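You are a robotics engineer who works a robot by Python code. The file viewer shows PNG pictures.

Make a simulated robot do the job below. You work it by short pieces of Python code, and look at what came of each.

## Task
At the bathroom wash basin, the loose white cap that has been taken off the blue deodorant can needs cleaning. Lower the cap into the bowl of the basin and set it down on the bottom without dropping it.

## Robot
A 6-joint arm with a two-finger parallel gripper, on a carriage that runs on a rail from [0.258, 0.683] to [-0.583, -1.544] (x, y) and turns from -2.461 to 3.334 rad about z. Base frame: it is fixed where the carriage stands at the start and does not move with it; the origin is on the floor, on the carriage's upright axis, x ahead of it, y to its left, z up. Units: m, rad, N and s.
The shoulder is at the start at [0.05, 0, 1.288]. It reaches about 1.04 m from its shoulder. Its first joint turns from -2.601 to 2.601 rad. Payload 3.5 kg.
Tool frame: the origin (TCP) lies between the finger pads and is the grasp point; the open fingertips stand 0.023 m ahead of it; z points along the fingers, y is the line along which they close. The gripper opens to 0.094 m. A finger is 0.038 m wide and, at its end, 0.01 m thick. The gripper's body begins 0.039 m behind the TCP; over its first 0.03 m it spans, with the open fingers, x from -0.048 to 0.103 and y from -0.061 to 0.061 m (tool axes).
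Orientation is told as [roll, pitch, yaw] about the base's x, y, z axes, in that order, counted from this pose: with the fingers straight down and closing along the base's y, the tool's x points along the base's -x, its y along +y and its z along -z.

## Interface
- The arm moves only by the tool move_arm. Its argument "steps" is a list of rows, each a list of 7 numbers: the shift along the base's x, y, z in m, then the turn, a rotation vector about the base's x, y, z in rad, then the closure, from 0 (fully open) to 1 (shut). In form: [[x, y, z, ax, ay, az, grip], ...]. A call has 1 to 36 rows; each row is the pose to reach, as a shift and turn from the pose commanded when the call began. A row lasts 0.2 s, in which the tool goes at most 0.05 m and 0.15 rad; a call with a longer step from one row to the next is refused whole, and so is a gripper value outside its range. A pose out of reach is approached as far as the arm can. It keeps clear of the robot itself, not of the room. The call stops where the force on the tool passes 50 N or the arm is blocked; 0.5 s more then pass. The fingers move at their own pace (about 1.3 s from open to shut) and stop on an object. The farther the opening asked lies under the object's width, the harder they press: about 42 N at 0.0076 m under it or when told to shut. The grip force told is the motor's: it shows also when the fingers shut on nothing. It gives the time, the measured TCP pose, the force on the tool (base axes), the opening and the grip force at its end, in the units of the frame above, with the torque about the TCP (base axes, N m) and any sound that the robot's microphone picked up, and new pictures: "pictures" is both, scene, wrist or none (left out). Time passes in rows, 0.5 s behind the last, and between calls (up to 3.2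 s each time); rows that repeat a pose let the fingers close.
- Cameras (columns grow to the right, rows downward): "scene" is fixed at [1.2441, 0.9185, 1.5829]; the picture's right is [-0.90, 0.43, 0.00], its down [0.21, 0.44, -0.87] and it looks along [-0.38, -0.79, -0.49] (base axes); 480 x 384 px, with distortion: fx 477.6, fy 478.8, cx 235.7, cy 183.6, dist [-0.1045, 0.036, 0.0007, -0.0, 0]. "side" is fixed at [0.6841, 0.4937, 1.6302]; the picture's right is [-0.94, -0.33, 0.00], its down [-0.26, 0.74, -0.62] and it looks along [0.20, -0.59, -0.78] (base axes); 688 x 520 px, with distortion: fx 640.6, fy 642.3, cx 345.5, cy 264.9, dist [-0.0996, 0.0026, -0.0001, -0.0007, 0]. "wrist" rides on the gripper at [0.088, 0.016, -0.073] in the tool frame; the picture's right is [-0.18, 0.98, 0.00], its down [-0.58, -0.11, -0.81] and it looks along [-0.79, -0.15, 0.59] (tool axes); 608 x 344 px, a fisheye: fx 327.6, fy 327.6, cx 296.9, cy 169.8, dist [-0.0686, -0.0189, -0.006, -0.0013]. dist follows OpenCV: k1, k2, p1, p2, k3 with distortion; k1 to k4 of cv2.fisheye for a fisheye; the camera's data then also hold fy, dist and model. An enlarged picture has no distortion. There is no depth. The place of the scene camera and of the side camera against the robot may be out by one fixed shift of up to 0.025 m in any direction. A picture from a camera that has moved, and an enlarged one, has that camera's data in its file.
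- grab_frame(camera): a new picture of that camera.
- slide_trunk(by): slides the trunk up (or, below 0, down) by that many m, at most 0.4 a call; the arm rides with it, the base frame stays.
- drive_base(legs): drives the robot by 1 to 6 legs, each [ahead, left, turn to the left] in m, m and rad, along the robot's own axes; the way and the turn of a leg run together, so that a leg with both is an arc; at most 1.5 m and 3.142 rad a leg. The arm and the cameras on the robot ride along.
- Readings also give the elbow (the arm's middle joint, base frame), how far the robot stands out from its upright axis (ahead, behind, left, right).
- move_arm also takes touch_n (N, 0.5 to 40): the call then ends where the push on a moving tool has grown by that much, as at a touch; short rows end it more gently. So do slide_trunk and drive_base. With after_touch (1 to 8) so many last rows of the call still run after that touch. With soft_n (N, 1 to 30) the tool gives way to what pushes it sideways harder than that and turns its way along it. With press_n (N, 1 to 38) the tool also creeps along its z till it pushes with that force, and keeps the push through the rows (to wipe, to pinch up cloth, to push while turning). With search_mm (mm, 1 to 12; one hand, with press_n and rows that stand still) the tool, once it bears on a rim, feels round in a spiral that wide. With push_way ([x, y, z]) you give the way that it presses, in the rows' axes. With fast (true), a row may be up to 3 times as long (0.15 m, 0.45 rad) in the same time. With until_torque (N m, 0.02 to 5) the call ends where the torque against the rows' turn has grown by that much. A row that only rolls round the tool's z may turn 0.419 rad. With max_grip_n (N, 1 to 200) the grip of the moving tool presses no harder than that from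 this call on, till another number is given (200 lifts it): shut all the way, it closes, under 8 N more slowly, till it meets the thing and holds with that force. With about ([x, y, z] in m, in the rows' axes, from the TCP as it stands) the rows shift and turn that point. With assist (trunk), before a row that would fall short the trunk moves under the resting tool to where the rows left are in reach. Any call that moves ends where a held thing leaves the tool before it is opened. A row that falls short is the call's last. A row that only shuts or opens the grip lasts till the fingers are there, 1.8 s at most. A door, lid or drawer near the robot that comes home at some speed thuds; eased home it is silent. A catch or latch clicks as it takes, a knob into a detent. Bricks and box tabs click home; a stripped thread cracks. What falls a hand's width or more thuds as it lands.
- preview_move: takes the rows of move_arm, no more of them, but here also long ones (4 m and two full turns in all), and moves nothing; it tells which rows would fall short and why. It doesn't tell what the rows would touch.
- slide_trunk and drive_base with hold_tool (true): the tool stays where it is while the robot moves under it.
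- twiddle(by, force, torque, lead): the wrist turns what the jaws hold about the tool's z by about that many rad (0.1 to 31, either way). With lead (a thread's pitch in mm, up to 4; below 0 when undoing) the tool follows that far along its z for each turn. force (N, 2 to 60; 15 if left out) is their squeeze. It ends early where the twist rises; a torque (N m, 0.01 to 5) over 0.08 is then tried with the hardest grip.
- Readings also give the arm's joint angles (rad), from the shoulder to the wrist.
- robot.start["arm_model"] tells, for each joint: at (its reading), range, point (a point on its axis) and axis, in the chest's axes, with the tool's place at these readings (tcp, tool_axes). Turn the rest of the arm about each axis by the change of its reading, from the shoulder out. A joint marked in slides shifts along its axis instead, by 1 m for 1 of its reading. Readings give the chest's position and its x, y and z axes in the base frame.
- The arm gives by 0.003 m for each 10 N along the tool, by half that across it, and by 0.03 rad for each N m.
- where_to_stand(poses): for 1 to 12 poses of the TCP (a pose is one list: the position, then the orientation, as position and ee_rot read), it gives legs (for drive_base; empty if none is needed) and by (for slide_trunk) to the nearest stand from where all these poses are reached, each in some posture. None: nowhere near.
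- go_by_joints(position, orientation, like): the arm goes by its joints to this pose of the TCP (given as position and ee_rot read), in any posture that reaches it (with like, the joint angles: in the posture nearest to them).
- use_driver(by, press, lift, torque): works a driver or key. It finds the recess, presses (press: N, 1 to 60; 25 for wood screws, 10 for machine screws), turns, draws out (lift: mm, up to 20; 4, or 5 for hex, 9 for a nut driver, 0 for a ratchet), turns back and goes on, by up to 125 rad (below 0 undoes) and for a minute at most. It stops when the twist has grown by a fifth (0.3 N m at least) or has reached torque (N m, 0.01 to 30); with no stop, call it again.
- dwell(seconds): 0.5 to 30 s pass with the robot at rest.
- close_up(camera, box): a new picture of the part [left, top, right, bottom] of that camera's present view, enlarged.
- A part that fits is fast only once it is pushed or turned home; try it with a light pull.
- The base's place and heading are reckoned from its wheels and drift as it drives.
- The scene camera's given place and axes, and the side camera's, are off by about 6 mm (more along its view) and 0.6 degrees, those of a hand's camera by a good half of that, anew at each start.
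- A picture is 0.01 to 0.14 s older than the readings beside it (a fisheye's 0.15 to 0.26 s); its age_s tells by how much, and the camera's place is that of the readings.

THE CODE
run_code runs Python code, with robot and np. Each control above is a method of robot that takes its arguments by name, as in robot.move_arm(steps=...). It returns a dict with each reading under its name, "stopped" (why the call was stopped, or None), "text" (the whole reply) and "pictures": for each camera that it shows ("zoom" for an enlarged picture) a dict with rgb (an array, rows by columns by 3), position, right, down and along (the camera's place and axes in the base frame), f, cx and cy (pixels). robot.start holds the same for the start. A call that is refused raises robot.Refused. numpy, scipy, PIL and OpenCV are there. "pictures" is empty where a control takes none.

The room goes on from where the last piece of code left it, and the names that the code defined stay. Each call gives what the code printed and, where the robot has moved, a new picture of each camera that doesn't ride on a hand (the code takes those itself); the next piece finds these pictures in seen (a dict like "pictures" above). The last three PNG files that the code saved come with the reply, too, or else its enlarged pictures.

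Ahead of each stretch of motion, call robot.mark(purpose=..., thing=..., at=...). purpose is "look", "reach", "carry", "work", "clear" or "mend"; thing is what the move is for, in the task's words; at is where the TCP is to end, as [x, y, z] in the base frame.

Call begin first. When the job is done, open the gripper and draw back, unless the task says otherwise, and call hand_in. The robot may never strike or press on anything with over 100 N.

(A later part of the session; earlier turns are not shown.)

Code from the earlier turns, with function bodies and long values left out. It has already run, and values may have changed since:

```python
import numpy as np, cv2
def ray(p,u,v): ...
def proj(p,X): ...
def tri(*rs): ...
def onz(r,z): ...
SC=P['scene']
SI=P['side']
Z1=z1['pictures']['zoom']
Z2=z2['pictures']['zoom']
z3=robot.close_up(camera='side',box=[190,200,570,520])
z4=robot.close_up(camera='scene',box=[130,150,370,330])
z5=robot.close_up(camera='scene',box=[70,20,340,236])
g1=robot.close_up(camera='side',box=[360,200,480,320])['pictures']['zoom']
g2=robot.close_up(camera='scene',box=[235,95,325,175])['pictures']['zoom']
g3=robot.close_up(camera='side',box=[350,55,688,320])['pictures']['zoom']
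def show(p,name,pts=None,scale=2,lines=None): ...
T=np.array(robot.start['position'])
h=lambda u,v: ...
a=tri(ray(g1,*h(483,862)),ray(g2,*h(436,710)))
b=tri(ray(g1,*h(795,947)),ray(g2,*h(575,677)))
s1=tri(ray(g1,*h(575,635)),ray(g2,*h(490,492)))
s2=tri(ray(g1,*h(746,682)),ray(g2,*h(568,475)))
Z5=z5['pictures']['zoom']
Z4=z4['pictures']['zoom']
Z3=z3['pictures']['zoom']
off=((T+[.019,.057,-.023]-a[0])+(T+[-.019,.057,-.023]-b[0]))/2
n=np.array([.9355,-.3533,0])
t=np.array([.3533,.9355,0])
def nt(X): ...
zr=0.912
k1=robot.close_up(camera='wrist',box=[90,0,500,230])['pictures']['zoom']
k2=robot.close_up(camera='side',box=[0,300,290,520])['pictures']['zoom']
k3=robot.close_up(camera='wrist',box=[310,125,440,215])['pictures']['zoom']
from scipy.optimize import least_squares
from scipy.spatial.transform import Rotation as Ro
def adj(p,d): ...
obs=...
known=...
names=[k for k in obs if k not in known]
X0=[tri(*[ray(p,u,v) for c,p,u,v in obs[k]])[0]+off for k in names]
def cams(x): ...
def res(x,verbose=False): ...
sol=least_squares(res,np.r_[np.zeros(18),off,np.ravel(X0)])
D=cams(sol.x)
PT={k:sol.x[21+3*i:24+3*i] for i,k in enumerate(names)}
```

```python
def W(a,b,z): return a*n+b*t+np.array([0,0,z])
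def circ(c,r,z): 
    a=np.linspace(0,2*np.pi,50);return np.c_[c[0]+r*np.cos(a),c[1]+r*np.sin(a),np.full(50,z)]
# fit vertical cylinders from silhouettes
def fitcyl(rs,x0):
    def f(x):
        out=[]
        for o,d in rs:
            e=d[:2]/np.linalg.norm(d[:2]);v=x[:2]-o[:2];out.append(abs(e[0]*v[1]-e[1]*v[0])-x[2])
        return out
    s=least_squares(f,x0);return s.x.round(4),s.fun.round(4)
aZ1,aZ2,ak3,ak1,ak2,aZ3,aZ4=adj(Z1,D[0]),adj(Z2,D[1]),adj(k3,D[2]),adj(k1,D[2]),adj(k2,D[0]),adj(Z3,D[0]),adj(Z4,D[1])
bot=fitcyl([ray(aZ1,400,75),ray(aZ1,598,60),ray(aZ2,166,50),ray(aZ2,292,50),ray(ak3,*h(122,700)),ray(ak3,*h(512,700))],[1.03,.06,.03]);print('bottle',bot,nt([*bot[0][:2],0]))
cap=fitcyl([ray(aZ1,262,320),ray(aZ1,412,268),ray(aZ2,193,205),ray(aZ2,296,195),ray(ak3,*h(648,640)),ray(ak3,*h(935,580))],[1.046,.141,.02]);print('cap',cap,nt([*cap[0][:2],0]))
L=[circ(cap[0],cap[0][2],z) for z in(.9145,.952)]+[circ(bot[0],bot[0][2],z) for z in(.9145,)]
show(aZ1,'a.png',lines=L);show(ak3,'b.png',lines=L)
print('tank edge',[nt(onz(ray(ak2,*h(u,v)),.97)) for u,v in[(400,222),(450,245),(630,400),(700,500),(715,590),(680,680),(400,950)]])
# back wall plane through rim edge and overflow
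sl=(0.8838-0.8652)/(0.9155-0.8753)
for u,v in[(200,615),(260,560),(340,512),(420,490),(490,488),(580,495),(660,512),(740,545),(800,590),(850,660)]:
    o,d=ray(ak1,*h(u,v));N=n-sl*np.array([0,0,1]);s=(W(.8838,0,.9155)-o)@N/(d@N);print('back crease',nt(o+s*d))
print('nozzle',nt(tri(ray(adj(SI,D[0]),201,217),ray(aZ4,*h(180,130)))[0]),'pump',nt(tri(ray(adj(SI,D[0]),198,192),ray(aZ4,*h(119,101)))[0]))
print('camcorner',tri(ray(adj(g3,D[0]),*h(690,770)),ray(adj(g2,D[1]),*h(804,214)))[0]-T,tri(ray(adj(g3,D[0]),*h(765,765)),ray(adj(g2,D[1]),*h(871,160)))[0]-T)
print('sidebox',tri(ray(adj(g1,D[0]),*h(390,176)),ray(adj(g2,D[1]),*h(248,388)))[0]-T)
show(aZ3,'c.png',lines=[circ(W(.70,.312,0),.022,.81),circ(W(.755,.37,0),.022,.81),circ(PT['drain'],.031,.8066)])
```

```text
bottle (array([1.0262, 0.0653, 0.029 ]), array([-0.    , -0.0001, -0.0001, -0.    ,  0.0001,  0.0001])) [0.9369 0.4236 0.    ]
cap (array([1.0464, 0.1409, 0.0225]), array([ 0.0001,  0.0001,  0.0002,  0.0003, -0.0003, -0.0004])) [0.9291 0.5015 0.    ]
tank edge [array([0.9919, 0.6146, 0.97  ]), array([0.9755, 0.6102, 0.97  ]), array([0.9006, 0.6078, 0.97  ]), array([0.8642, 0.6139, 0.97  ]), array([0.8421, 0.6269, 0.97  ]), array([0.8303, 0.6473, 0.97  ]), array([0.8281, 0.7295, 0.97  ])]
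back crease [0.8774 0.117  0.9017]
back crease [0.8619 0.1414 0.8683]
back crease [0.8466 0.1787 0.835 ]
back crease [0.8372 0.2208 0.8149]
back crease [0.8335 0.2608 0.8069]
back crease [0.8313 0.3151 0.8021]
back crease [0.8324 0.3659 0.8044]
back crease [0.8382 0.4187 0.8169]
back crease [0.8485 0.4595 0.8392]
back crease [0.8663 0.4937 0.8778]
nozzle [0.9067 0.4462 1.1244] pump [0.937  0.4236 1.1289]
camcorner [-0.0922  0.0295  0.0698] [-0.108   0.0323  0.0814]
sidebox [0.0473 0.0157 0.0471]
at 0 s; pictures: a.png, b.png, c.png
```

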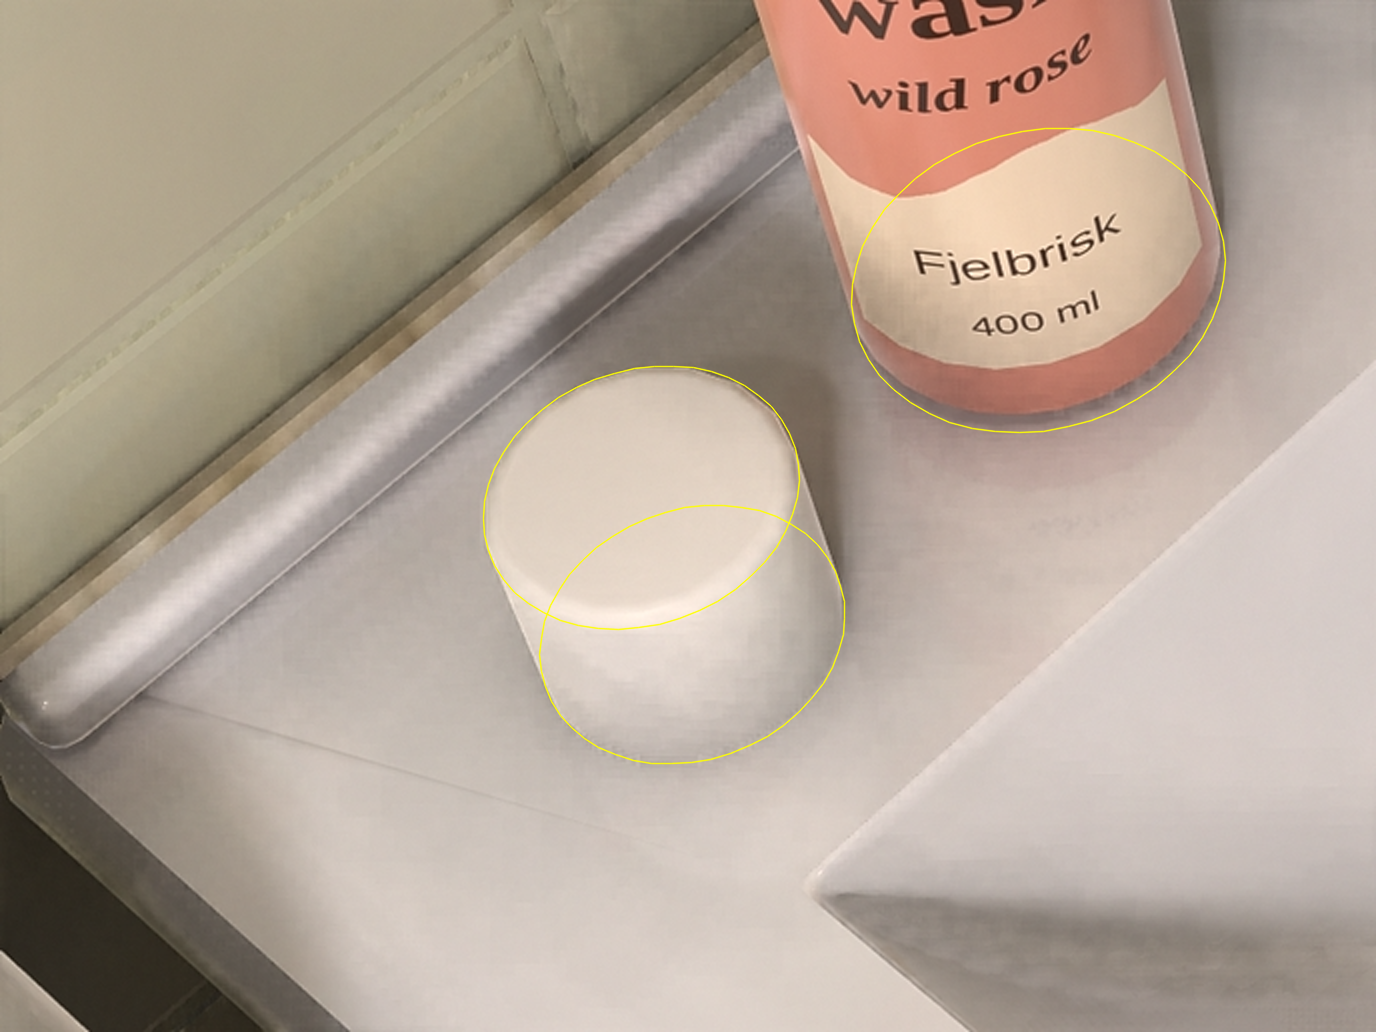

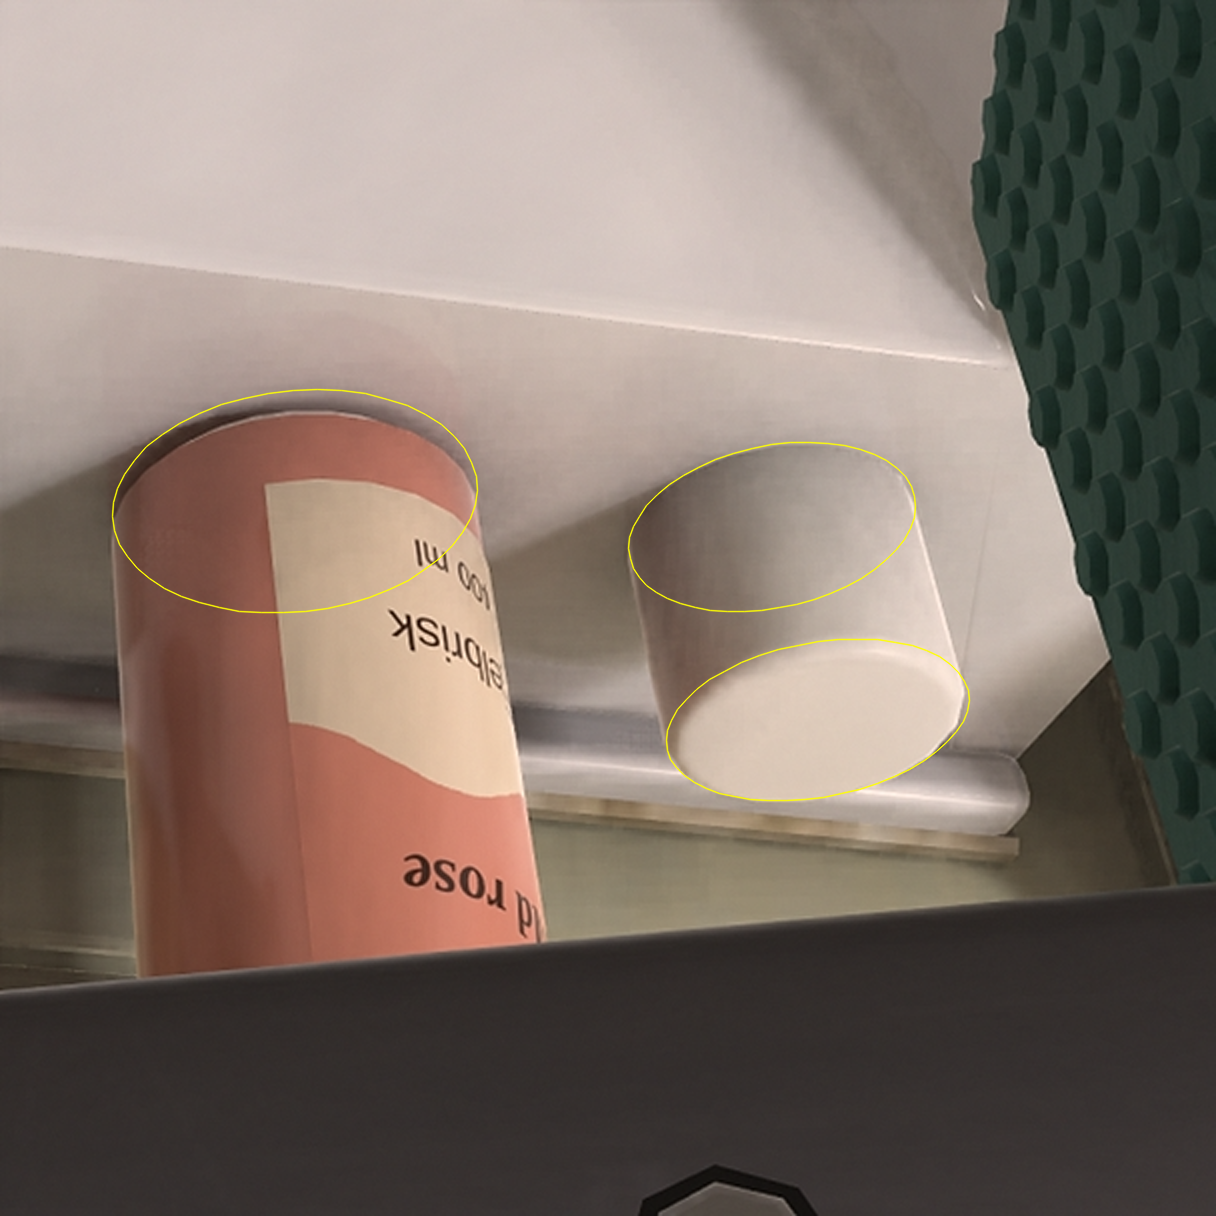

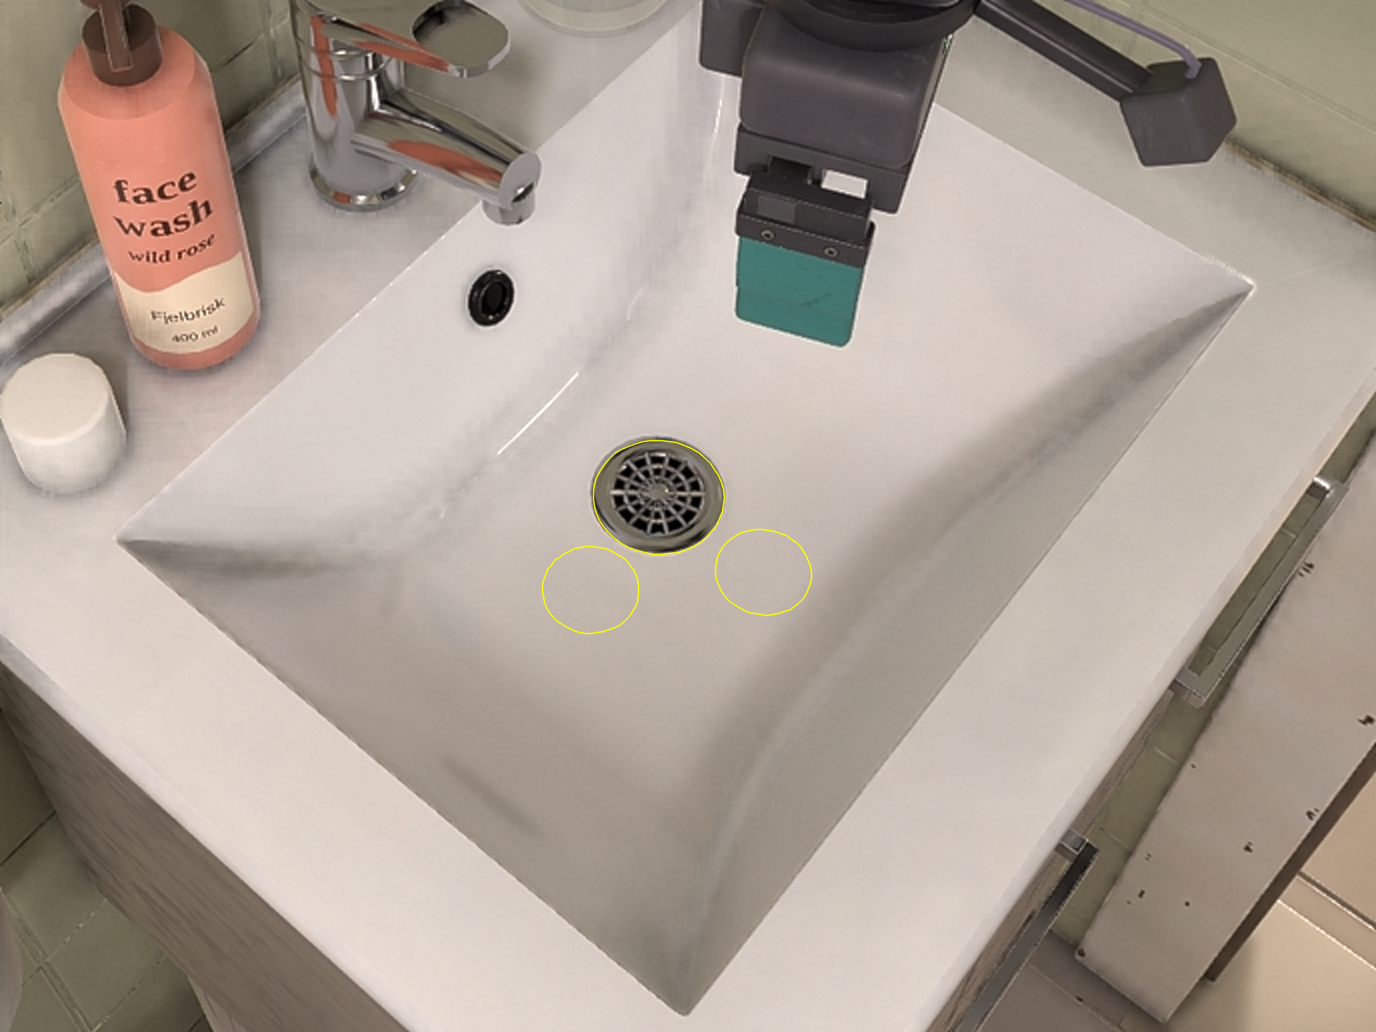

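```python
ez=np.array([0,0,1.])
def Rtool(psi,th):
    psi,th=np.radians([psi,th]);hx=-n*np.cos(psi)+t*np.sin(psi)
    z=-ez*np.cos(th)-hx*np.sin(th);x=hx*np.cos(th)-ez*np.sin(th)
    M=np.c_[x,np.cross(z,x),z];return Ro.from_matrix(M).as_matrix()
def box(x,y,z,s=.005):
    g=[np.linspace(a,b,max(2,int(abs(b-a)/s)+1)) for a,b in(x,y,z)]
    G=np.stack(np.meshgrid(*g,indexing='ij'),-1);m=np.ones(G.shape[:3],bool);m[1:-1,1:-1,1:-1]=False;return G[m]
def cyl(c,ax,r,l0,l1):
    ax=ax/np.linalg.norm(ax);u=np.cross(ax,[.3,.5,.8]);u/=np.linalg.norm(u);v=np.cross(ax,u)
    a=np.linspace(0,2*np.pi,36,endpoint=False)
    return np.concatenate([c+l*ax+rr*(np.outer(np.cos(a),u)+np.outer(np.sin(a),v)) for l in np.linspace(l0,l1,max(3,int((l1-l0)/.01))) for rr in(r,r/2)])
def hand(p,R,wd):
    o=wd/2;parts={}
    parts['fing']=np.concatenate([box((-.019,.019),(s*o,s*(o+.01)),(.005,.023)) for s in(1,-1)]+[box((-.02,.02),(s*o,s*(o+.015)),(-.05,.005)) for s in(1,-1)])
    parts['body']=box((-.026,.026),(-.048,.048),(-.09,-.039))
    parts['sbox']=box((-.048,-.026),(-.018,.018),(-.09,-.044))
    parts['flange']=cyl(np.zeros(3),ez,.038,-.14,-.09)
    parts['cam']=box((.081,.11),(0.003,.034),(-.097,-.064))
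    parts={k:v@R.T+p for k,v in parts.items()}
    wc=p-.172*R[:,2];a=wc-[.05,0,0];a[2]=0;a/=np.linalg.norm(a)
    ax=np.cross(a,R[:,2]);parts['pitch']=cyl(wc,ax,.04,-.042,.042)
    parts['fore']=np.concatenate([cyl(wc,a,.044,-.1,-.035),cyl(wc,a,.055,-.4,-.1)])
    return parts
def dcyl(X,c,r,z0,z1):
    dr=np.linalg.norm(X[:,:2]-c[:2],axis=1)-r;dz=np.maximum(z0-X[:,2],X[:,2]-z1)
    return np.where((dr<0)&(dz<0),np.maximum(dr,dz),np.hypot(np.maximum(dr,0),np.maximum(dz,0)))
def dseg(X,a,b,r):
    s=np.clip((X-a)@(b-a)/((b-a)@(b-a)),0,1);return np.linalg.norm(X-a-np.outer(s,b-a),axis=1)-r
def dbox(Q,lo,hi):
    d=np.maximum(np.array(lo)-Q,Q-np.array(hi));return np.linalg.norm(np.maximum(d,0),axis=1)+np.minimum(d.max(1),0)
def basin(Q):
    zt=np.interp(abs(Q[:,1]-.312),[0,.05,.1,.15,.18,.205],[.806,.809,.82,.845,.878,.915])
    zn=np.interp(Q[:,0],[.589,.635,.65,.675,.81,.835,.884],[.915,.825,.812,.806,.806,.815,.915])
    return np.maximum(zt,zn)
B=np.r_[bot[0][:2],0];C=np.r_[cap[0][:2],0]
def clear(p,R,wd,withcap=False):
    out={}
    for k,X in hand(p,R,wd).items():
        Q=np.c_[X@n,X@t,X[:,2]]
        ds={'bottle':np.minimum.reduce([dcyl(X,B,.029,.9,1.08),dcyl(X,B,.014,1.08,1.135),dseg(X,W(.937,.4236,1.127),W(.9067,.4462,1.124),.006)]),
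         'wall':.996-Q[:,0],'tank':dbox(Q,(.86,.635,0),(1.1,.9,.96))-.03,'basin':Q[:,2]-basin(Q),'tap':dbox(Q,(.835,.287,.95),(.97,.337,1.05)),'shelf':dbox(Q,(.884,0,1.29),(1.1,.582,1.32))}
        if withcap: ds['cap']=dcyl(X,C,.0225,.9145,.952)
        for o,d in ds.items():
            if o not in out or d.min()<out[o][0]: out[o]=(d.min(),k)
    return out
fmt=lambda c:' '.join(f'{o}:{v[0]*1000:.0f}({v[1]})' for o,v in c.items() if v[0]<.06)
for th in(10,15,20,25,30):
  for psi in(40,55,65,75,90):
    R=Rtool(psi,th);hx=R[:,0]*[1,1,0];hx/=np.linalg.norm(hx)
    p=C+[0,0,.949]+hx*.006
    q=W(.70,.312,.806+.0345)+hx*.006
    print(th,psi,'|',fmt(clear(p,R,.066)),'|',fmt(clear(q,R,.066)))
```

```text
10 40 | bottle:12(fing) wall:25(fing) tank:13(cam) basin:8(fing) | basin:2(cam)
10 55 | bottle:11(sbox) wall:19(fing) tank:5(cam) basin:8(fing) | basin:3(fing)
10 65 | bottle:12(sbox) wall:17(fing) tank:3(cam) basin:8(fing) | basin:3(fing)
10 75 | bottle:15(sbox) wall:17(fing) tank:3(cam) basin:8(fing) | basin:3(fing)
10 90 | bottle:15(sbox) wall:11(pitch) tank:4(cam) basin:8(fing) | basin:4(fing)
15 40 | bottle:10(fing) wall:25(fing) tank:4(cam) basin:7(fing) | basin:-13(cam)
15 55 | bottle:15(sbox) wall:19(fing) tank:-6(cam) basin:7(fing) | basin:2(fing)
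15 65 | bottle:17(sbox) wall:17(fing) tank:-8(cam) basin:7(fing) | basin:2(fing)
15 75 | bottle:19(sbox) wall:17(fing) tank:-8(cam) basin:7(fing) | basin:2(fing)
15 90 | bottle:20(sbox) wall:11(pitch) tank:-7(cam) basin:7(fing) | basin:3(fing)
20 40 | bottle:9(fing) wall:24(fing) tank:-2(cam) basin:6(fing) | basin:-28(cam)
20 55 | bottle:20(fing) wall:19(fing) tank:-17(cam) basin:6(fing) | basin:2(fing)
20 65 | bottle:21(sbox) wall:17(fing) tank:-18(cam) basin:6(fing) | basin:1(fing)
20 75 | bottle:24(sbox) wall:17(fing) tank:-18(cam) basin:6(fing) | basin:1(fing)
20 90 | bottle:25(sbox) wall:11(pitch) tank:-18(cam) basin:6(fing) | basin:2(fing)
25 40 | bottle:8(fing) wall:23(fing) tank:-5(cam) basin:5(fing) | basin:-41(cam)
25 55 | bottle:18(fing) wall:19(fing) tank:-25(cam) basin:5(fing) | basin:1(fing)
25 65 | bottle:24(fing) wall:17(fing) tank:-29(cam) basin:5(fing) | basin:1(fing)
25 75 | bottle:29(sbox) wall:17(fing) tank:-29(cam) basin:5(fing) | basin:1(fing)
25 90 | bottle:30(sbox) wall:11(pitch) tank:-29(cam) basin:5(fing) | basin:1(fing)
30 40 | bottle:7(fing) wall:22(fing) tank:-6(cam) basin:5(fing) | basin:-53(cam)
30 55 | bottle:17(fing) wall:19(fing) tank:-30(cam) basin:5(fing) | basin:-2(cam)
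30 65 | bottle:23(fing) wall:18(fing) tank:-34(cam) basin:5(fing) | basin:1(fing)
30 75 | bottle:30(fing) wall:17(fing) tank:-36(cam) basin:5(fing) | basin:0(fing)
30 90 | bottle:32(fing) wall:11(pitch) tank:-33(cam) basin:5(fing) | basin:1(fing)
at 0 s; pictures: none, as the robot has not moved
```

```python
out=[]
for th in(0,4,7,10,13,16):
  for psi in(20,25,30,35,40,45,50):
   for ofs in(.004,.008):
    R=Rtool(psi,th);hx=R[:,0]*[1,1,0];hx/=np.linalg.norm(hx)
    p=C+[0,0,.951]+hx*ofs
    c=clear(p,R,.062)
    out.append((min(c[k][0] for k in('bottle','wall','tank')),th,psi,ofs,fmt(c)))
for o in sorted(out,reverse=True)[:14]:print(o)
R0=np.diag([-1.,1,-1])
def eul(R): return Ro.from_matrix(R@R0.T).as_euler('xyz')
R=Rtool(38,10);hx=R[:,0]*[1,1,0];hx/=np.linalg.norm(hx)
pg=C+[0,0,.951]+hx*.007
Rp=Rtool(70,10);pp=W(.705,.312,.845)
print(pg,eul(R),pp,eul(Rp))
print(robot.where_to_stand(poses=[[*map(float,pg),*map(float,eul(R))],[*map(float,pp),*map(float,eul(Rp))]])['text'])
rv=lambda Ra,Rb:Ro.from_matrix(Rb@Ra.T).as_rotvec()
print(robot.preview_move(steps=[[*map(float,pg-T),*map(float,rv(R0,R)),.3],[*map(float,pp-T),*map(float,rv(R0,Rp)),.3]])['text'])
```

```text
(np.float64(0.0137707675967335), 10, 40, 0.008, 'bottle:15(fing) wall:28(fing) tank:14(cam) basin:10(fing)')
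(np.float64(0.013596508925286976), 7, 40, 0.008, 'bottle:14(sbox) wall:26(body) tank:19(cam) basin:11(fing)')
(np.float64(0.012060650832637281), 7, 45, 0.008, 'bottle:12(sbox) wall:24(body) tank:16(cam) basin:11(fing)')
(np.float64(0.011699479282333166), 10, 35, 0.008, 'bottle:12(fing) wall:30(fing) tank:20(cam) basin:10(fing)')
(np.float64(0.011209127617866094), 10, 45, 0.004, 'bottle:11(sbox) wall:22(body) tank:11(cam) basin:10(fing)')
(np.float64(0.011033388147407269), 7, 50, 0.008, 'bottle:11(sbox) wall:22(body) tank:14(cam) basin:11(fing)')
(np.float64(0.010825093443126248), 13, 35, 0.008, 'bottle:11(fing) wall:30(fing) tank:16(cam) basin:9(fing)')
(np.float64(0.010735998078204485), 10, 40, 0.004, 'bottle:11(fing) wall:25(fing) tank:15(cam) basin:10(fing)')
(np.float64(0.010649698352063485), 7, 35, 0.008, 'bottle:11(body) wall:28(sbox) tank:25(cam) basin:11(fing)')
(np.float64(0.010538318529576197), 7, 40, 0.004, 'bottle:11(body) wall:23(body) tank:21(cam) basin:11(fing)')
(np.float64(0.010013145778265602), 16, 35, 0.008, 'bottle:10(fing) wall:30(fing) tank:12(cam) basin:9(fing)')
(np.float64(0.009923069631834196), 10, 45, 0.008, 'bottle:14(sbox) wall:25(body) tank:10(cam) basin:10(fing)')
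(np.float64(0.009620893580070098), 7, 45, 0.004, 'bottle:10(sbox) wall:21(body) tank:18(cam) basin:11(fing)')
(np.float64(0.009503830552427005), 13, 40, 0.004, 'bottle:10(fing) wall:25(fing) tank:10(cam) basin:9(fing)')
[1.04276227 0.14688054 0.951     ] [ 0.         -0.17453293 -1.02432493] [0.7697571 0.0427995 0.845    ] [ 4.44089210e-16 -1.74532925e-01 -1.58283029e+00]
legs: None
by: None
would fall short: row 1, 2 (row 1: the arm can't take that pose from this posture; short by 0.34 m and 1.03 rad; no clear posture reaches the last pose from here; with assist the robot looks for a place from which the rows are in reach)
at 0 s; pictures: scene, side
```

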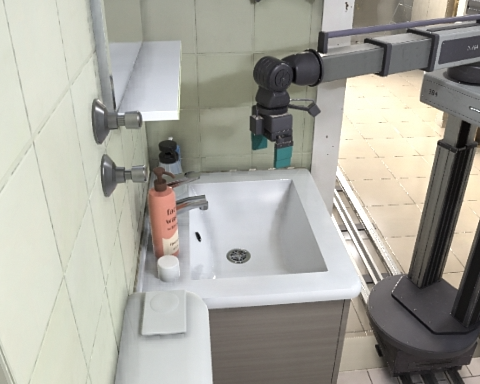

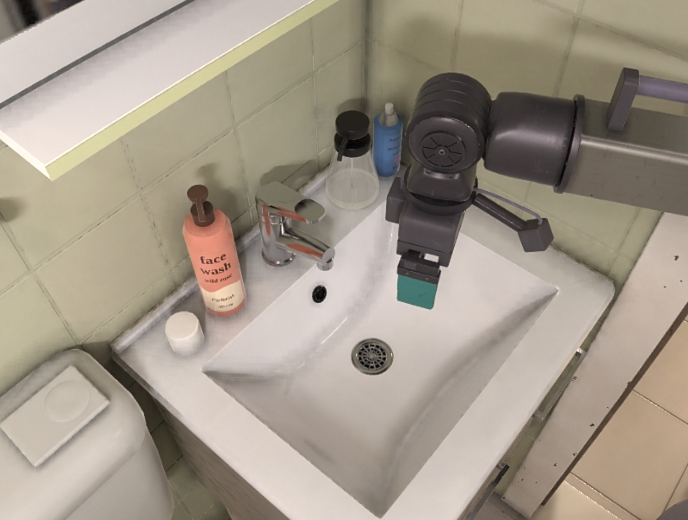

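```python
F=lambda *a:[float(x) for v in a for x in np.atleast_1d(v)]
R=Rtool(40,9);hx=R[:,0]*[1,1,0];hx/=np.linalg.norm(hx)
pg=C+[0,0,.950]+hx*.007
for ps in([F(pg,eul(R))],[F(pp,eul(Rp))],[F(pg,eul(R)),F(pp[:2],pg[2],eul(Rp))]): print(robot.where_to_stand(poses=ps)['text'])
for dz in(-.01,-.02,-.04,-.06,-.1,-.17,.03,.06):
    print(dz,robot.preview_move(steps=[[0,0,dz,0,0,0,0]])['text'])
print(robot.preview_move(steps=[F(.1,.05,0,rv(R0,R),0)]))
```

```text
legs: None
by: None
legs: None
by: None
legs: None
by: None
-0.01 would fall short: row 1 (row 1: the arm can't take that pose from this posture; short by 0.01 m and 0.0 rad; no clear posture reaches the last pose from here; with assist the robot looks for a place from which the rows are in reach)
-0.02 would fall short: row 1 (row 1: the arm can't take that pose from this posture; short by 0.02 m and 0.0 rad; no clear posture reaches the last pose from here; with assist the robot looks for a place from which the rows are in reach)
-0.04 would fall short: row 1 (row 1: the arm can't take that pose from this posture; short by 0.039 m and 0.0 rad; no clear posture reaches the last pose from here; with assist the robot looks for a place from which the rows are in reach)
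-0.06 would fall short: row 1 (row 1: the arm can't take that pose from this posture; short by 0.059 m and 0.0 rad; no clear posture reaches the last pose from here; with assist the robot looks for a place from which the rows are in reach)
-0.1 would fall short: row 1 (row 1: the arm can't take that pose from this posture; short by 0.099 m and 0.0 rad; the last pose is in reach with the trunk moved by -0.1 m; with assist the robot looks for a place from which the rows are in reach)
-0.17 would fall short: row 1 (row 1: the arm can't take that pose from this posture; short by 0.169 m and 0.0 rad; no clear posture reaches the last pose from here; with assist the robot looks for a place from which the rows are in reach)
0.03 would fall short: row 1 (row 1: the arm can't take that pose from this posture; short by 0.031 m and 0.0 rad; no clear posture reaches the last pose from here; with assist the robot looks for a place from which the rows are in reach)
0.06 would fall short: row 1 (row 1: the arm can't take that pose from this posture; short by 0.061 m and 0.0 rad; no clear posture reaches the last pose from here; with assist the robot looks for a place from which the rows are in reach)
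{'stopped': None, 'text': 'every row is in reach', 'every row is in reach': '', 'pictures': {}}
at 0 s; pictures: scene, side
```

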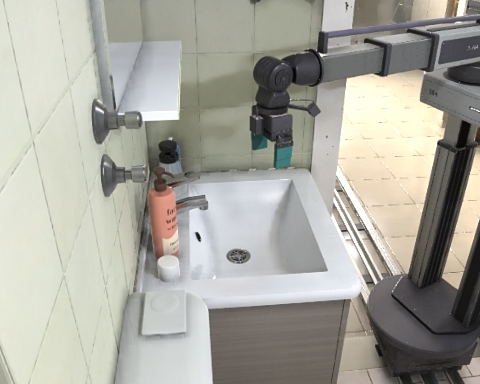

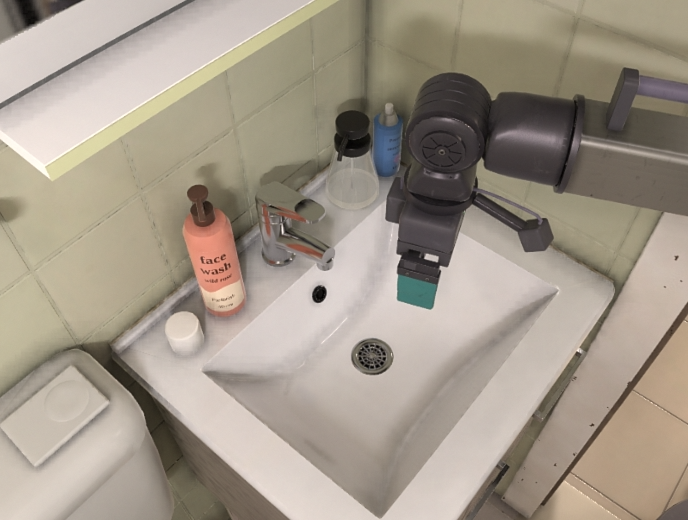

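```python
a=np.array([.9973,.073,0])
for e in(.15,.16,.17,.178): print(e,robot.preview_move(steps=[F(a*e,0,0,0,0)])['text'])
k4=robot.close_up(camera='wrist',box=[420,0,608,230])['pictures']['zoom']
show(k4,'a.png')
path=[T+t*s for s in np.linspace(0,.38,8)]+[T+t*.38-ez*s for s in np.linspace(0,.19,8)]
show(adj(SC,D[1]),'b.png',pts=path,lines=[circ(t*.38,.24,.15),circ(t*0,.24,.15)])
show(adj(SI,D[0]),'c.png',pts=path)
```

```text
0.15 every row is in reach
0.16 every row is in reach
0.17 would fall short: row 1 (row 1: joint 2, 3 at its end (1 is at the shoulder); short by 0.007 m and 0.0 rad; no clear posture reaches the last pose from here; with assist the robot looks for a place from which the rows are in reach)
0.178 would fall short: row 1 (row 1: joint 2, 3 at its end (1 is at the shoulder); short by 0.015 m and 0.0 rad; no clear posture reaches the last pose from here; with assist the robot looks for a place from which the rows are in reach)
at 0 s; pictures: scene, side, a.png, b.png, c.png
```

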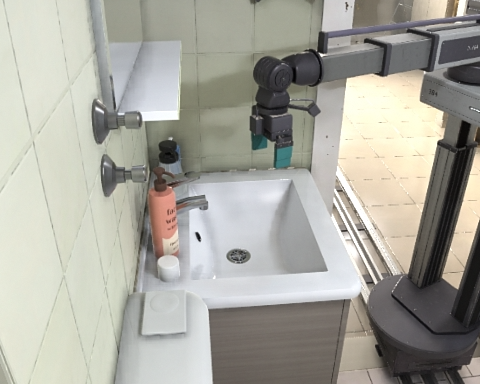

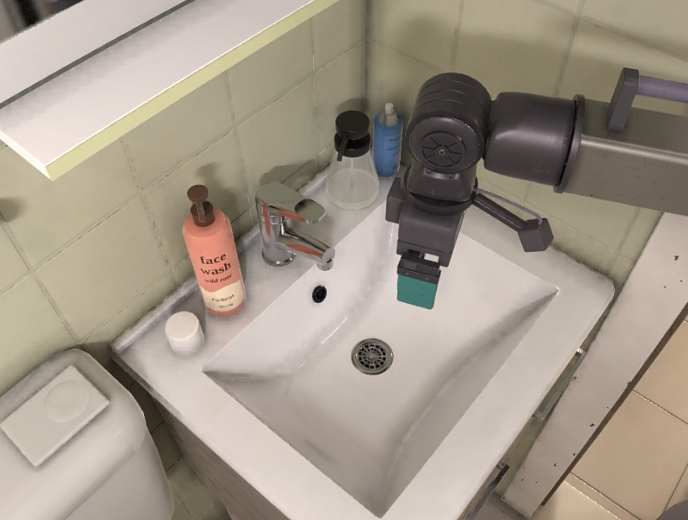

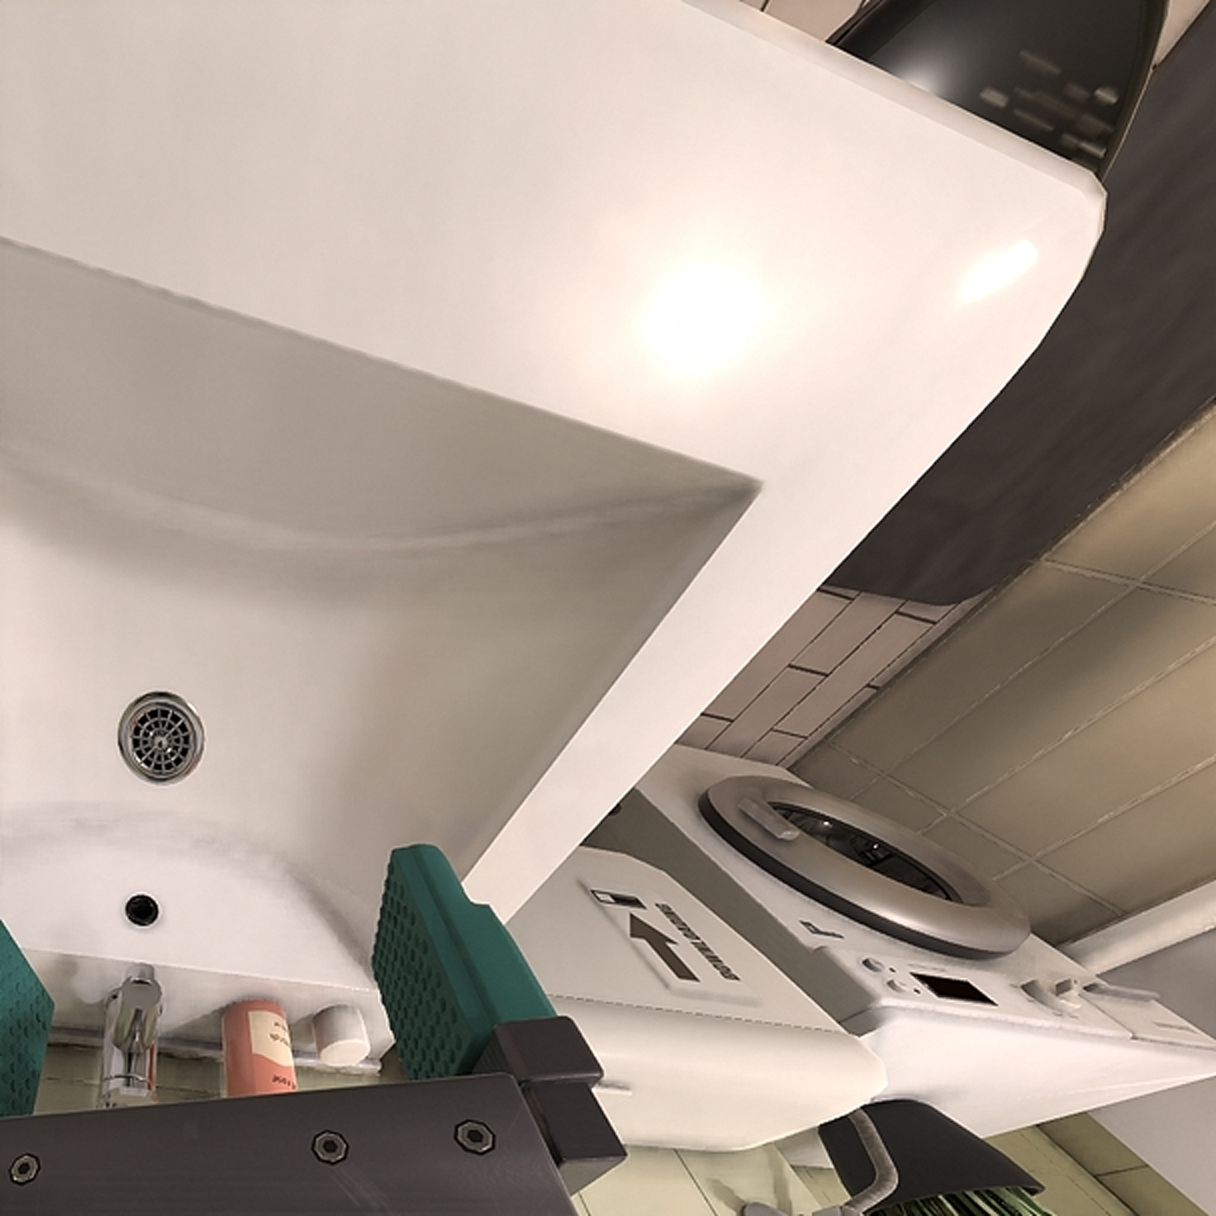

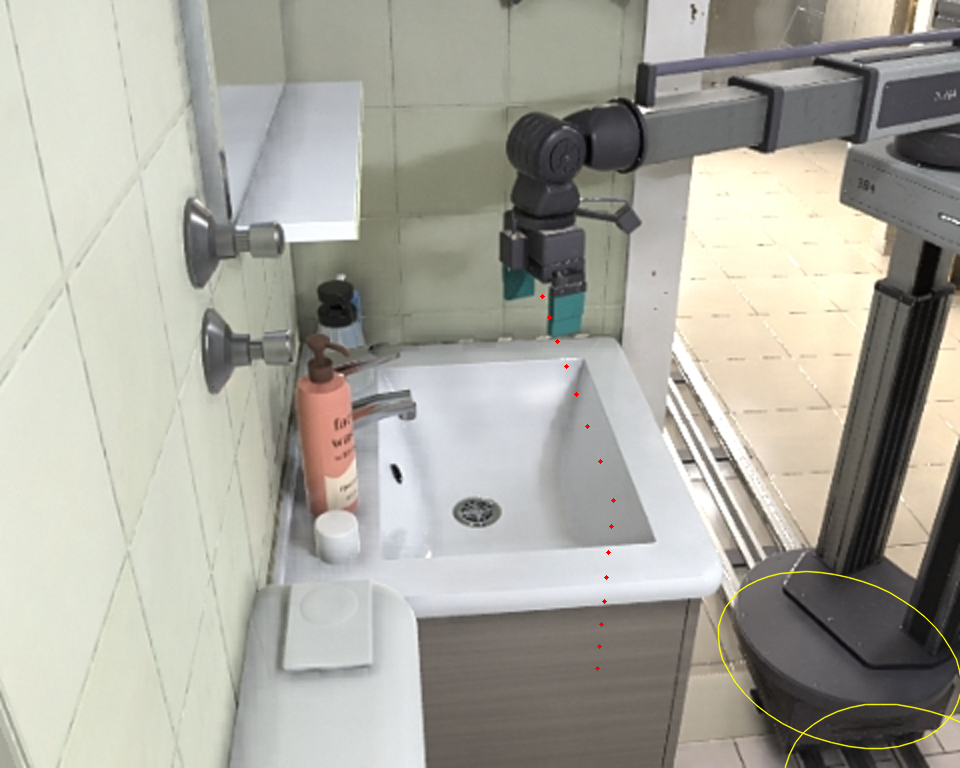

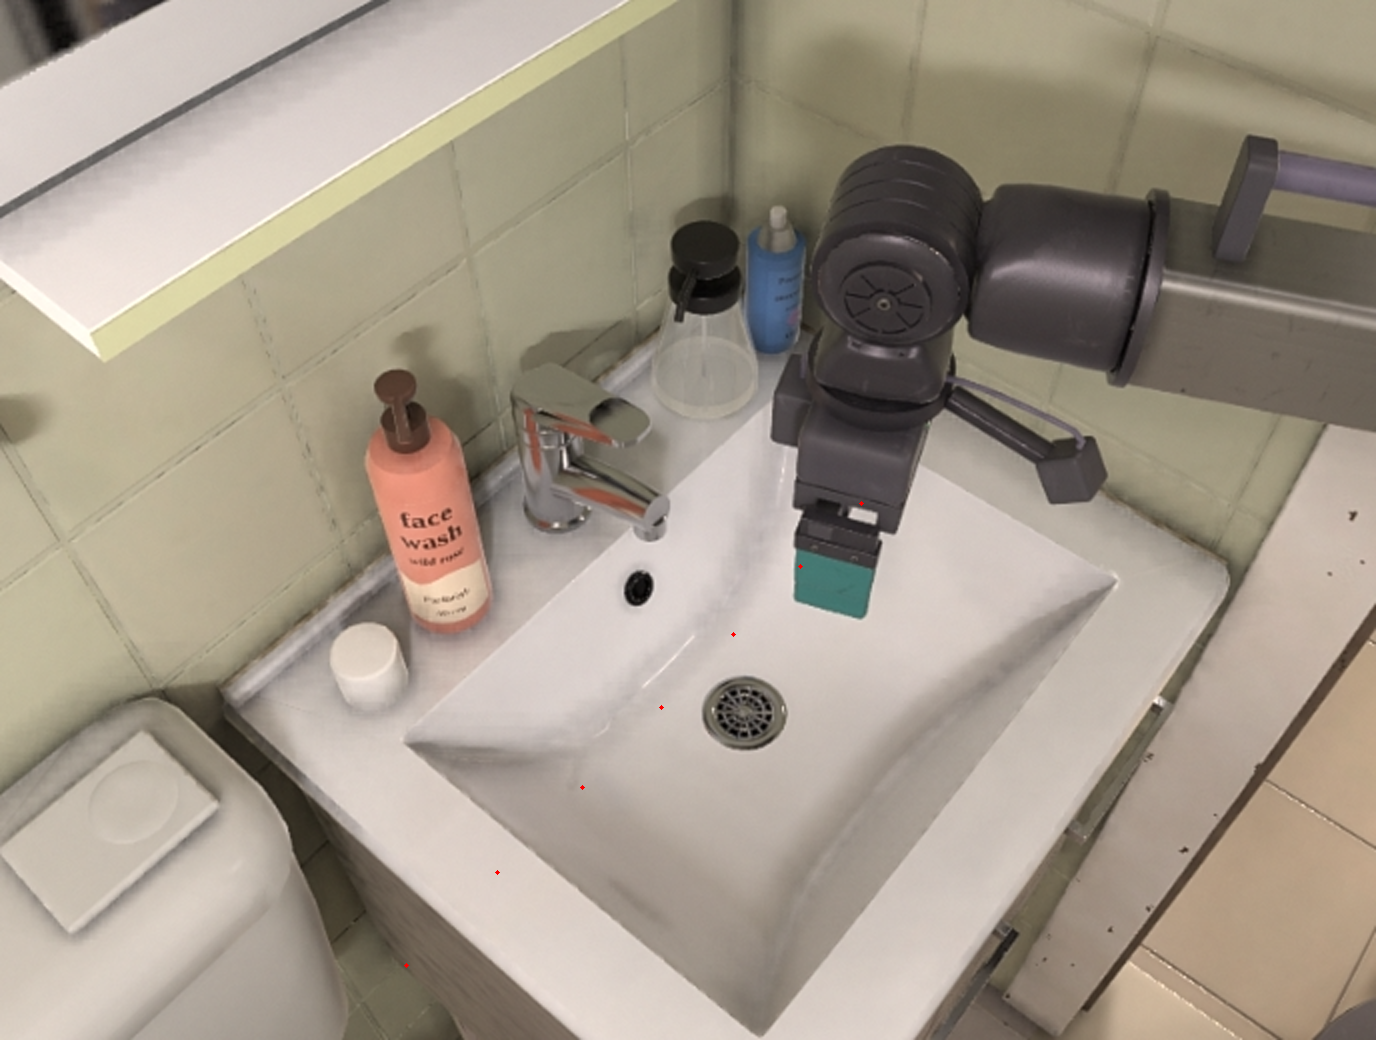

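```python
import inspect
SH=np.array([.05,0,0])+t*.42
_hand=hand
def hand(p,R,wd):
    s=SH-[.05,0,0]
    return {k:v+s for k,v in _hand(p-s,R,wd).items()}
for u,v in((105,175),(97,121)):
    o,d=ray(adj(SC,D[1]),u,v);print('valve',nt(o+d*(.996-o@n)/(d@n)))
def hdir(psi): return -n*np.cos(np.radians(psi))+t*np.sin(np.radians(psi))
for psi,th in((40,9),(38,9),(40,8),(38,8)):
  print(psi,th)
  for s in(0,.01,.02,.03,.045,.06,.08):
    p=C+[0,0,.949]+hdir(psi)*(.007+s)
    print('  ',s,fmt(clear(p,Rtool(psi,th),.064,True)))
for psi in(40,50,60,70,80):
  for (a_,b_) in((.703,.312),(.705,.30)):
    q=W(a_,b_,.806+.0345)+hdir(psi)*.007
    H=hand(q,Rtool(psi,8),.064)
    print(psi,a_,b_,{k:round(float((X[:,2]-basin(np.c_[X@n,X@t,X[:,2]])).min()*1000)) for k,X in H.items()})
```

```text
valve [0.996  0.6591 1.2462]
valve [0.996  0.6588 1.3322]
40 9
   0 bottle:14(fing) wall:26(fing) tank:14(cam) basin:8(fing) cap:10(fing)
   0.01 bottle:20(sbox) wall:34(fing) tank:12(cam) basin:8(fing) cap:10(fing)
   0.02 bottle:27(sbox) wall:42(fing) tank:13(cam) basin:8(fing) cap:10(fing)
   0.03 bottle:35(sbox) wall:49(fing) tank:14(cam) basin:8(fing) cap:13(fing)
   0.045 bottle:48(sbox) tank:16(cam) basin:8(fing) cap:21(fing)
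   0.06 tank:10(fing) basin:8(fing) cap:32(fing)
   0.08 tank:-3(fing) basin:8(fing) cap:50(fing)
38 9
   0 bottle:12(fing) wall:27(fing) tank:17(cam) basin:8(fing) cap:10(fing)
   0.01 bottle:20(sbox) wall:35(fing) tank:15(cam) basin:8(fing) cap:10(fing)
   0.02 bottle:27(sbox) wall:43(fing) tank:16(cam) basin:8(fing) cap:10(fing)
   0.03 bottle:35(sbox) wall:51(fing) tank:17(cam) basin:8(fing) cap:13(fing)
   0.045 bottle:47(sbox) tank:19(cam) basin:8(fing) cap:21(fing)
   0.06 tank:12(fing) basin:8(fing) cap:32(fing)
   0.08 tank:-1(fing) basin:8(fing) cap:50(fing)
40 8
   0 bottle:14(sbox) wall:26(body) tank:16(cam) basin:9(fing) cap:10(fing)
   0.01 bottle:19(sbox) wall:33(body) tank:14(cam) basin:9(fing) cap:10(fing)
   0.02 bottle:26(sbox) wall:41(body) tank:14(cam) basin:9(fing) cap:10(fing)
   0.03 bottle:34(sbox) wall:49(body) tank:16(cam) basin:9(fing) cap:13(fing)
   0.045 bottle:47(sbox) tank:18(cam) basin:9(fing) cap:21(fing)
   0.06 tank:10(fing) basin:9(fing) cap:33(fing)
   0.08 tank:-2(fing) basin:9(fing) cap:50(fing)
38 8
   0 bottle:13(body) wall:27(body) tank:18(cam) basin:9(fing) cap:10(fing)
   0.01 bottle:20(sbox) wall:35(body) tank:17(cam) basin:9(fing) cap:10(fing)
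   0.02 bottle:26(sbox) wall:43(body) tank:18(cam) basin:9(fing) cap:10(fing)
   0.03 bottle:34(sbox) wall:50(body) tank:19(cam) basin:9(fing) cap:13(fing)
   0.045 bottle:46(sbox) tank:20(cam) basin:9(fing) cap:21(fing)
   0.06 bottle:60(sbox) tank:12(fing) basin:9(fing) cap:33(fing)
   0.08 tank:-1(fing) basin:9(fing) cap:50(fing)
40 0.703 0.312 {'fing': 5, 'body': 57, 'sbox': 80, 'flange': 113, 'cam': 13, 'pitch': 157, 'fore': 41}
40 0.705 0.3 {'fing': 6, 'body': 59, 'sbox': 80, 'flange': 114, 'cam': 17, 'pitch': 159, 'fore': 41}
50 0.703 0.312 {'fing': 5, 'body': 56, 'sbox': 80, 'flange': 114, 'cam': 44, 'pitch': 156, 'fore': 41}
50 0.705 0.3 {'fing': 5, 'body': 58, 'sbox': 80, 'flange': 115, 'cam': 48, 'pitch': 158, 'fore': 41}
60 0.703 0.312 {'fing': 4, 'body': 57, 'sbox': 80, 'flange': 115, 'cam': 56, 'pitch': 154, 'fore': 41}
60 0.705 0.3 {'fing': 5, 'body': 59, 'sbox': 80, 'flange': 116, 'cam': 62, 'pitch': 157, 'fore': 41}
70 0.703 0.312 {'fing': 4, 'body': 59, 'sbox': 81, 'flange': 114, 'cam': 54, 'pitch': 154, 'fore': 41}
70 0.705 0.3 {'fing': 5, 'body': 61, 'sbox': 80, 'flange': 116, 'cam': 60, 'pitch': 156, 'fore': 41}
80 0.703 0.312 {'fing': 5, 'body': 63, 'sbox': 81, 'flange': 114, 'cam': 54, 'pitch': 153, 'fore': 41}
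80 0.705 0.3 {'fing': 5, 'body': 64, 'sbox': 80, 'flange': 116, 'cam': 60, 'pitch': 156, 'fore': 41}
at 0 s; pictures: none, as the robot has not moved
```

```python
PSI,TH=40,8
Rg=Rtool(PSI,TH);pg=C+[0,0,.949]+hdir(PSI)*.007
robot.mark(purpose='reach',thing='white cap',at=F(pg))
r=robot.drive_base(legs=[F(t[:2]*.42,0)],hold_tool=True)
print(r['text'])
```

```text
time: 9.2
position: [0.7617, 0.0602, 1.1158]
ee_rot: [-0.001, -0.001, 0.011]
ft_force: [-0.5, 0.1, 0.3]
moment: [0.03, 0.02, 0.01]
width: 0.0938
grasp_force: 0.0
joint angles: [0.548, 0.0, 0.112, 0.143, 0.0, -1.571, -0.548]
elbow: [0.6744, 0.1107, 1.2915]
trunk travel left (down, up): [-0.813, 0.157]
robot x, y, heading: [0.147, 0.3956, 0.007]
stands out: [0.66, 0.941, 0.528, 2.17]
chest position: [0.1489, 0.3948, 1.2878]
chest axes: [[0.9999, 0.0102, 0.0001], [-0.0102, 0.9999, 0.0001], [-0.0001, -0.0001, 1.0]]
at 9 s; pictures: scene, side
```

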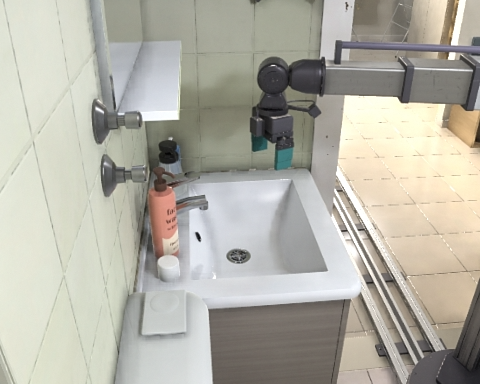

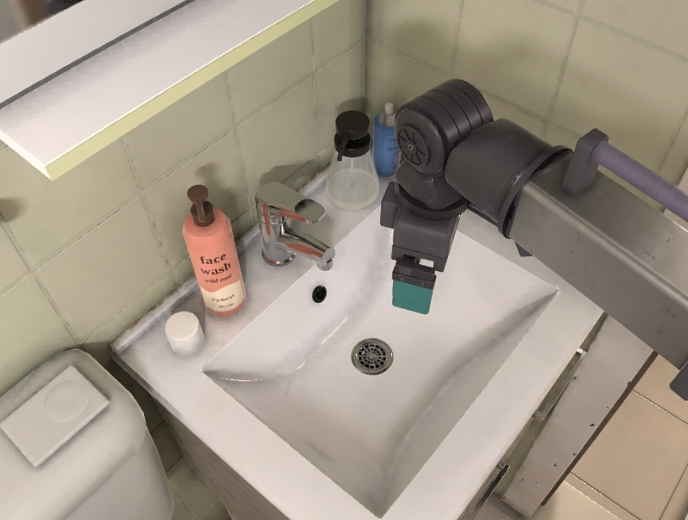

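```python
def pose(r): return np.array(r['position']),Ro.from_euler('xyz',r['ee_rot']).as_matrix()@R0
def tips(r):
    p,R=pose(r);o=r['width']/2
    return [p+R@[sx*.019,sy*y,.023] for sx in(-1,1) for sy in(-1,1) for y in(o,o+.01)]
cu=lambda c,b:robot.close_up(camera=c,box=[int(x) for x in b])['pictures']['zoom']
m1=cu('side',[360,200,480,320]);m2=cu('scene',[235,95,325,175]);m3=cu('wrist',[310,125,440,215])
print(m1['position'],m2['position'],m3['position'])
show(adj(m1,D[0]),'a.png',tips(r));show(adj(m2,D[1]),'b.png',tips(r));show(adj(m3,D[2]),'c.png',lines=L)
```

```text
[0.6841 0.4937 1.6302] [1.2441 0.9185 1.5829] [0.6731 0.0735 1.1883]
at 9 s; pictures: a.png, b.png, c.png
```

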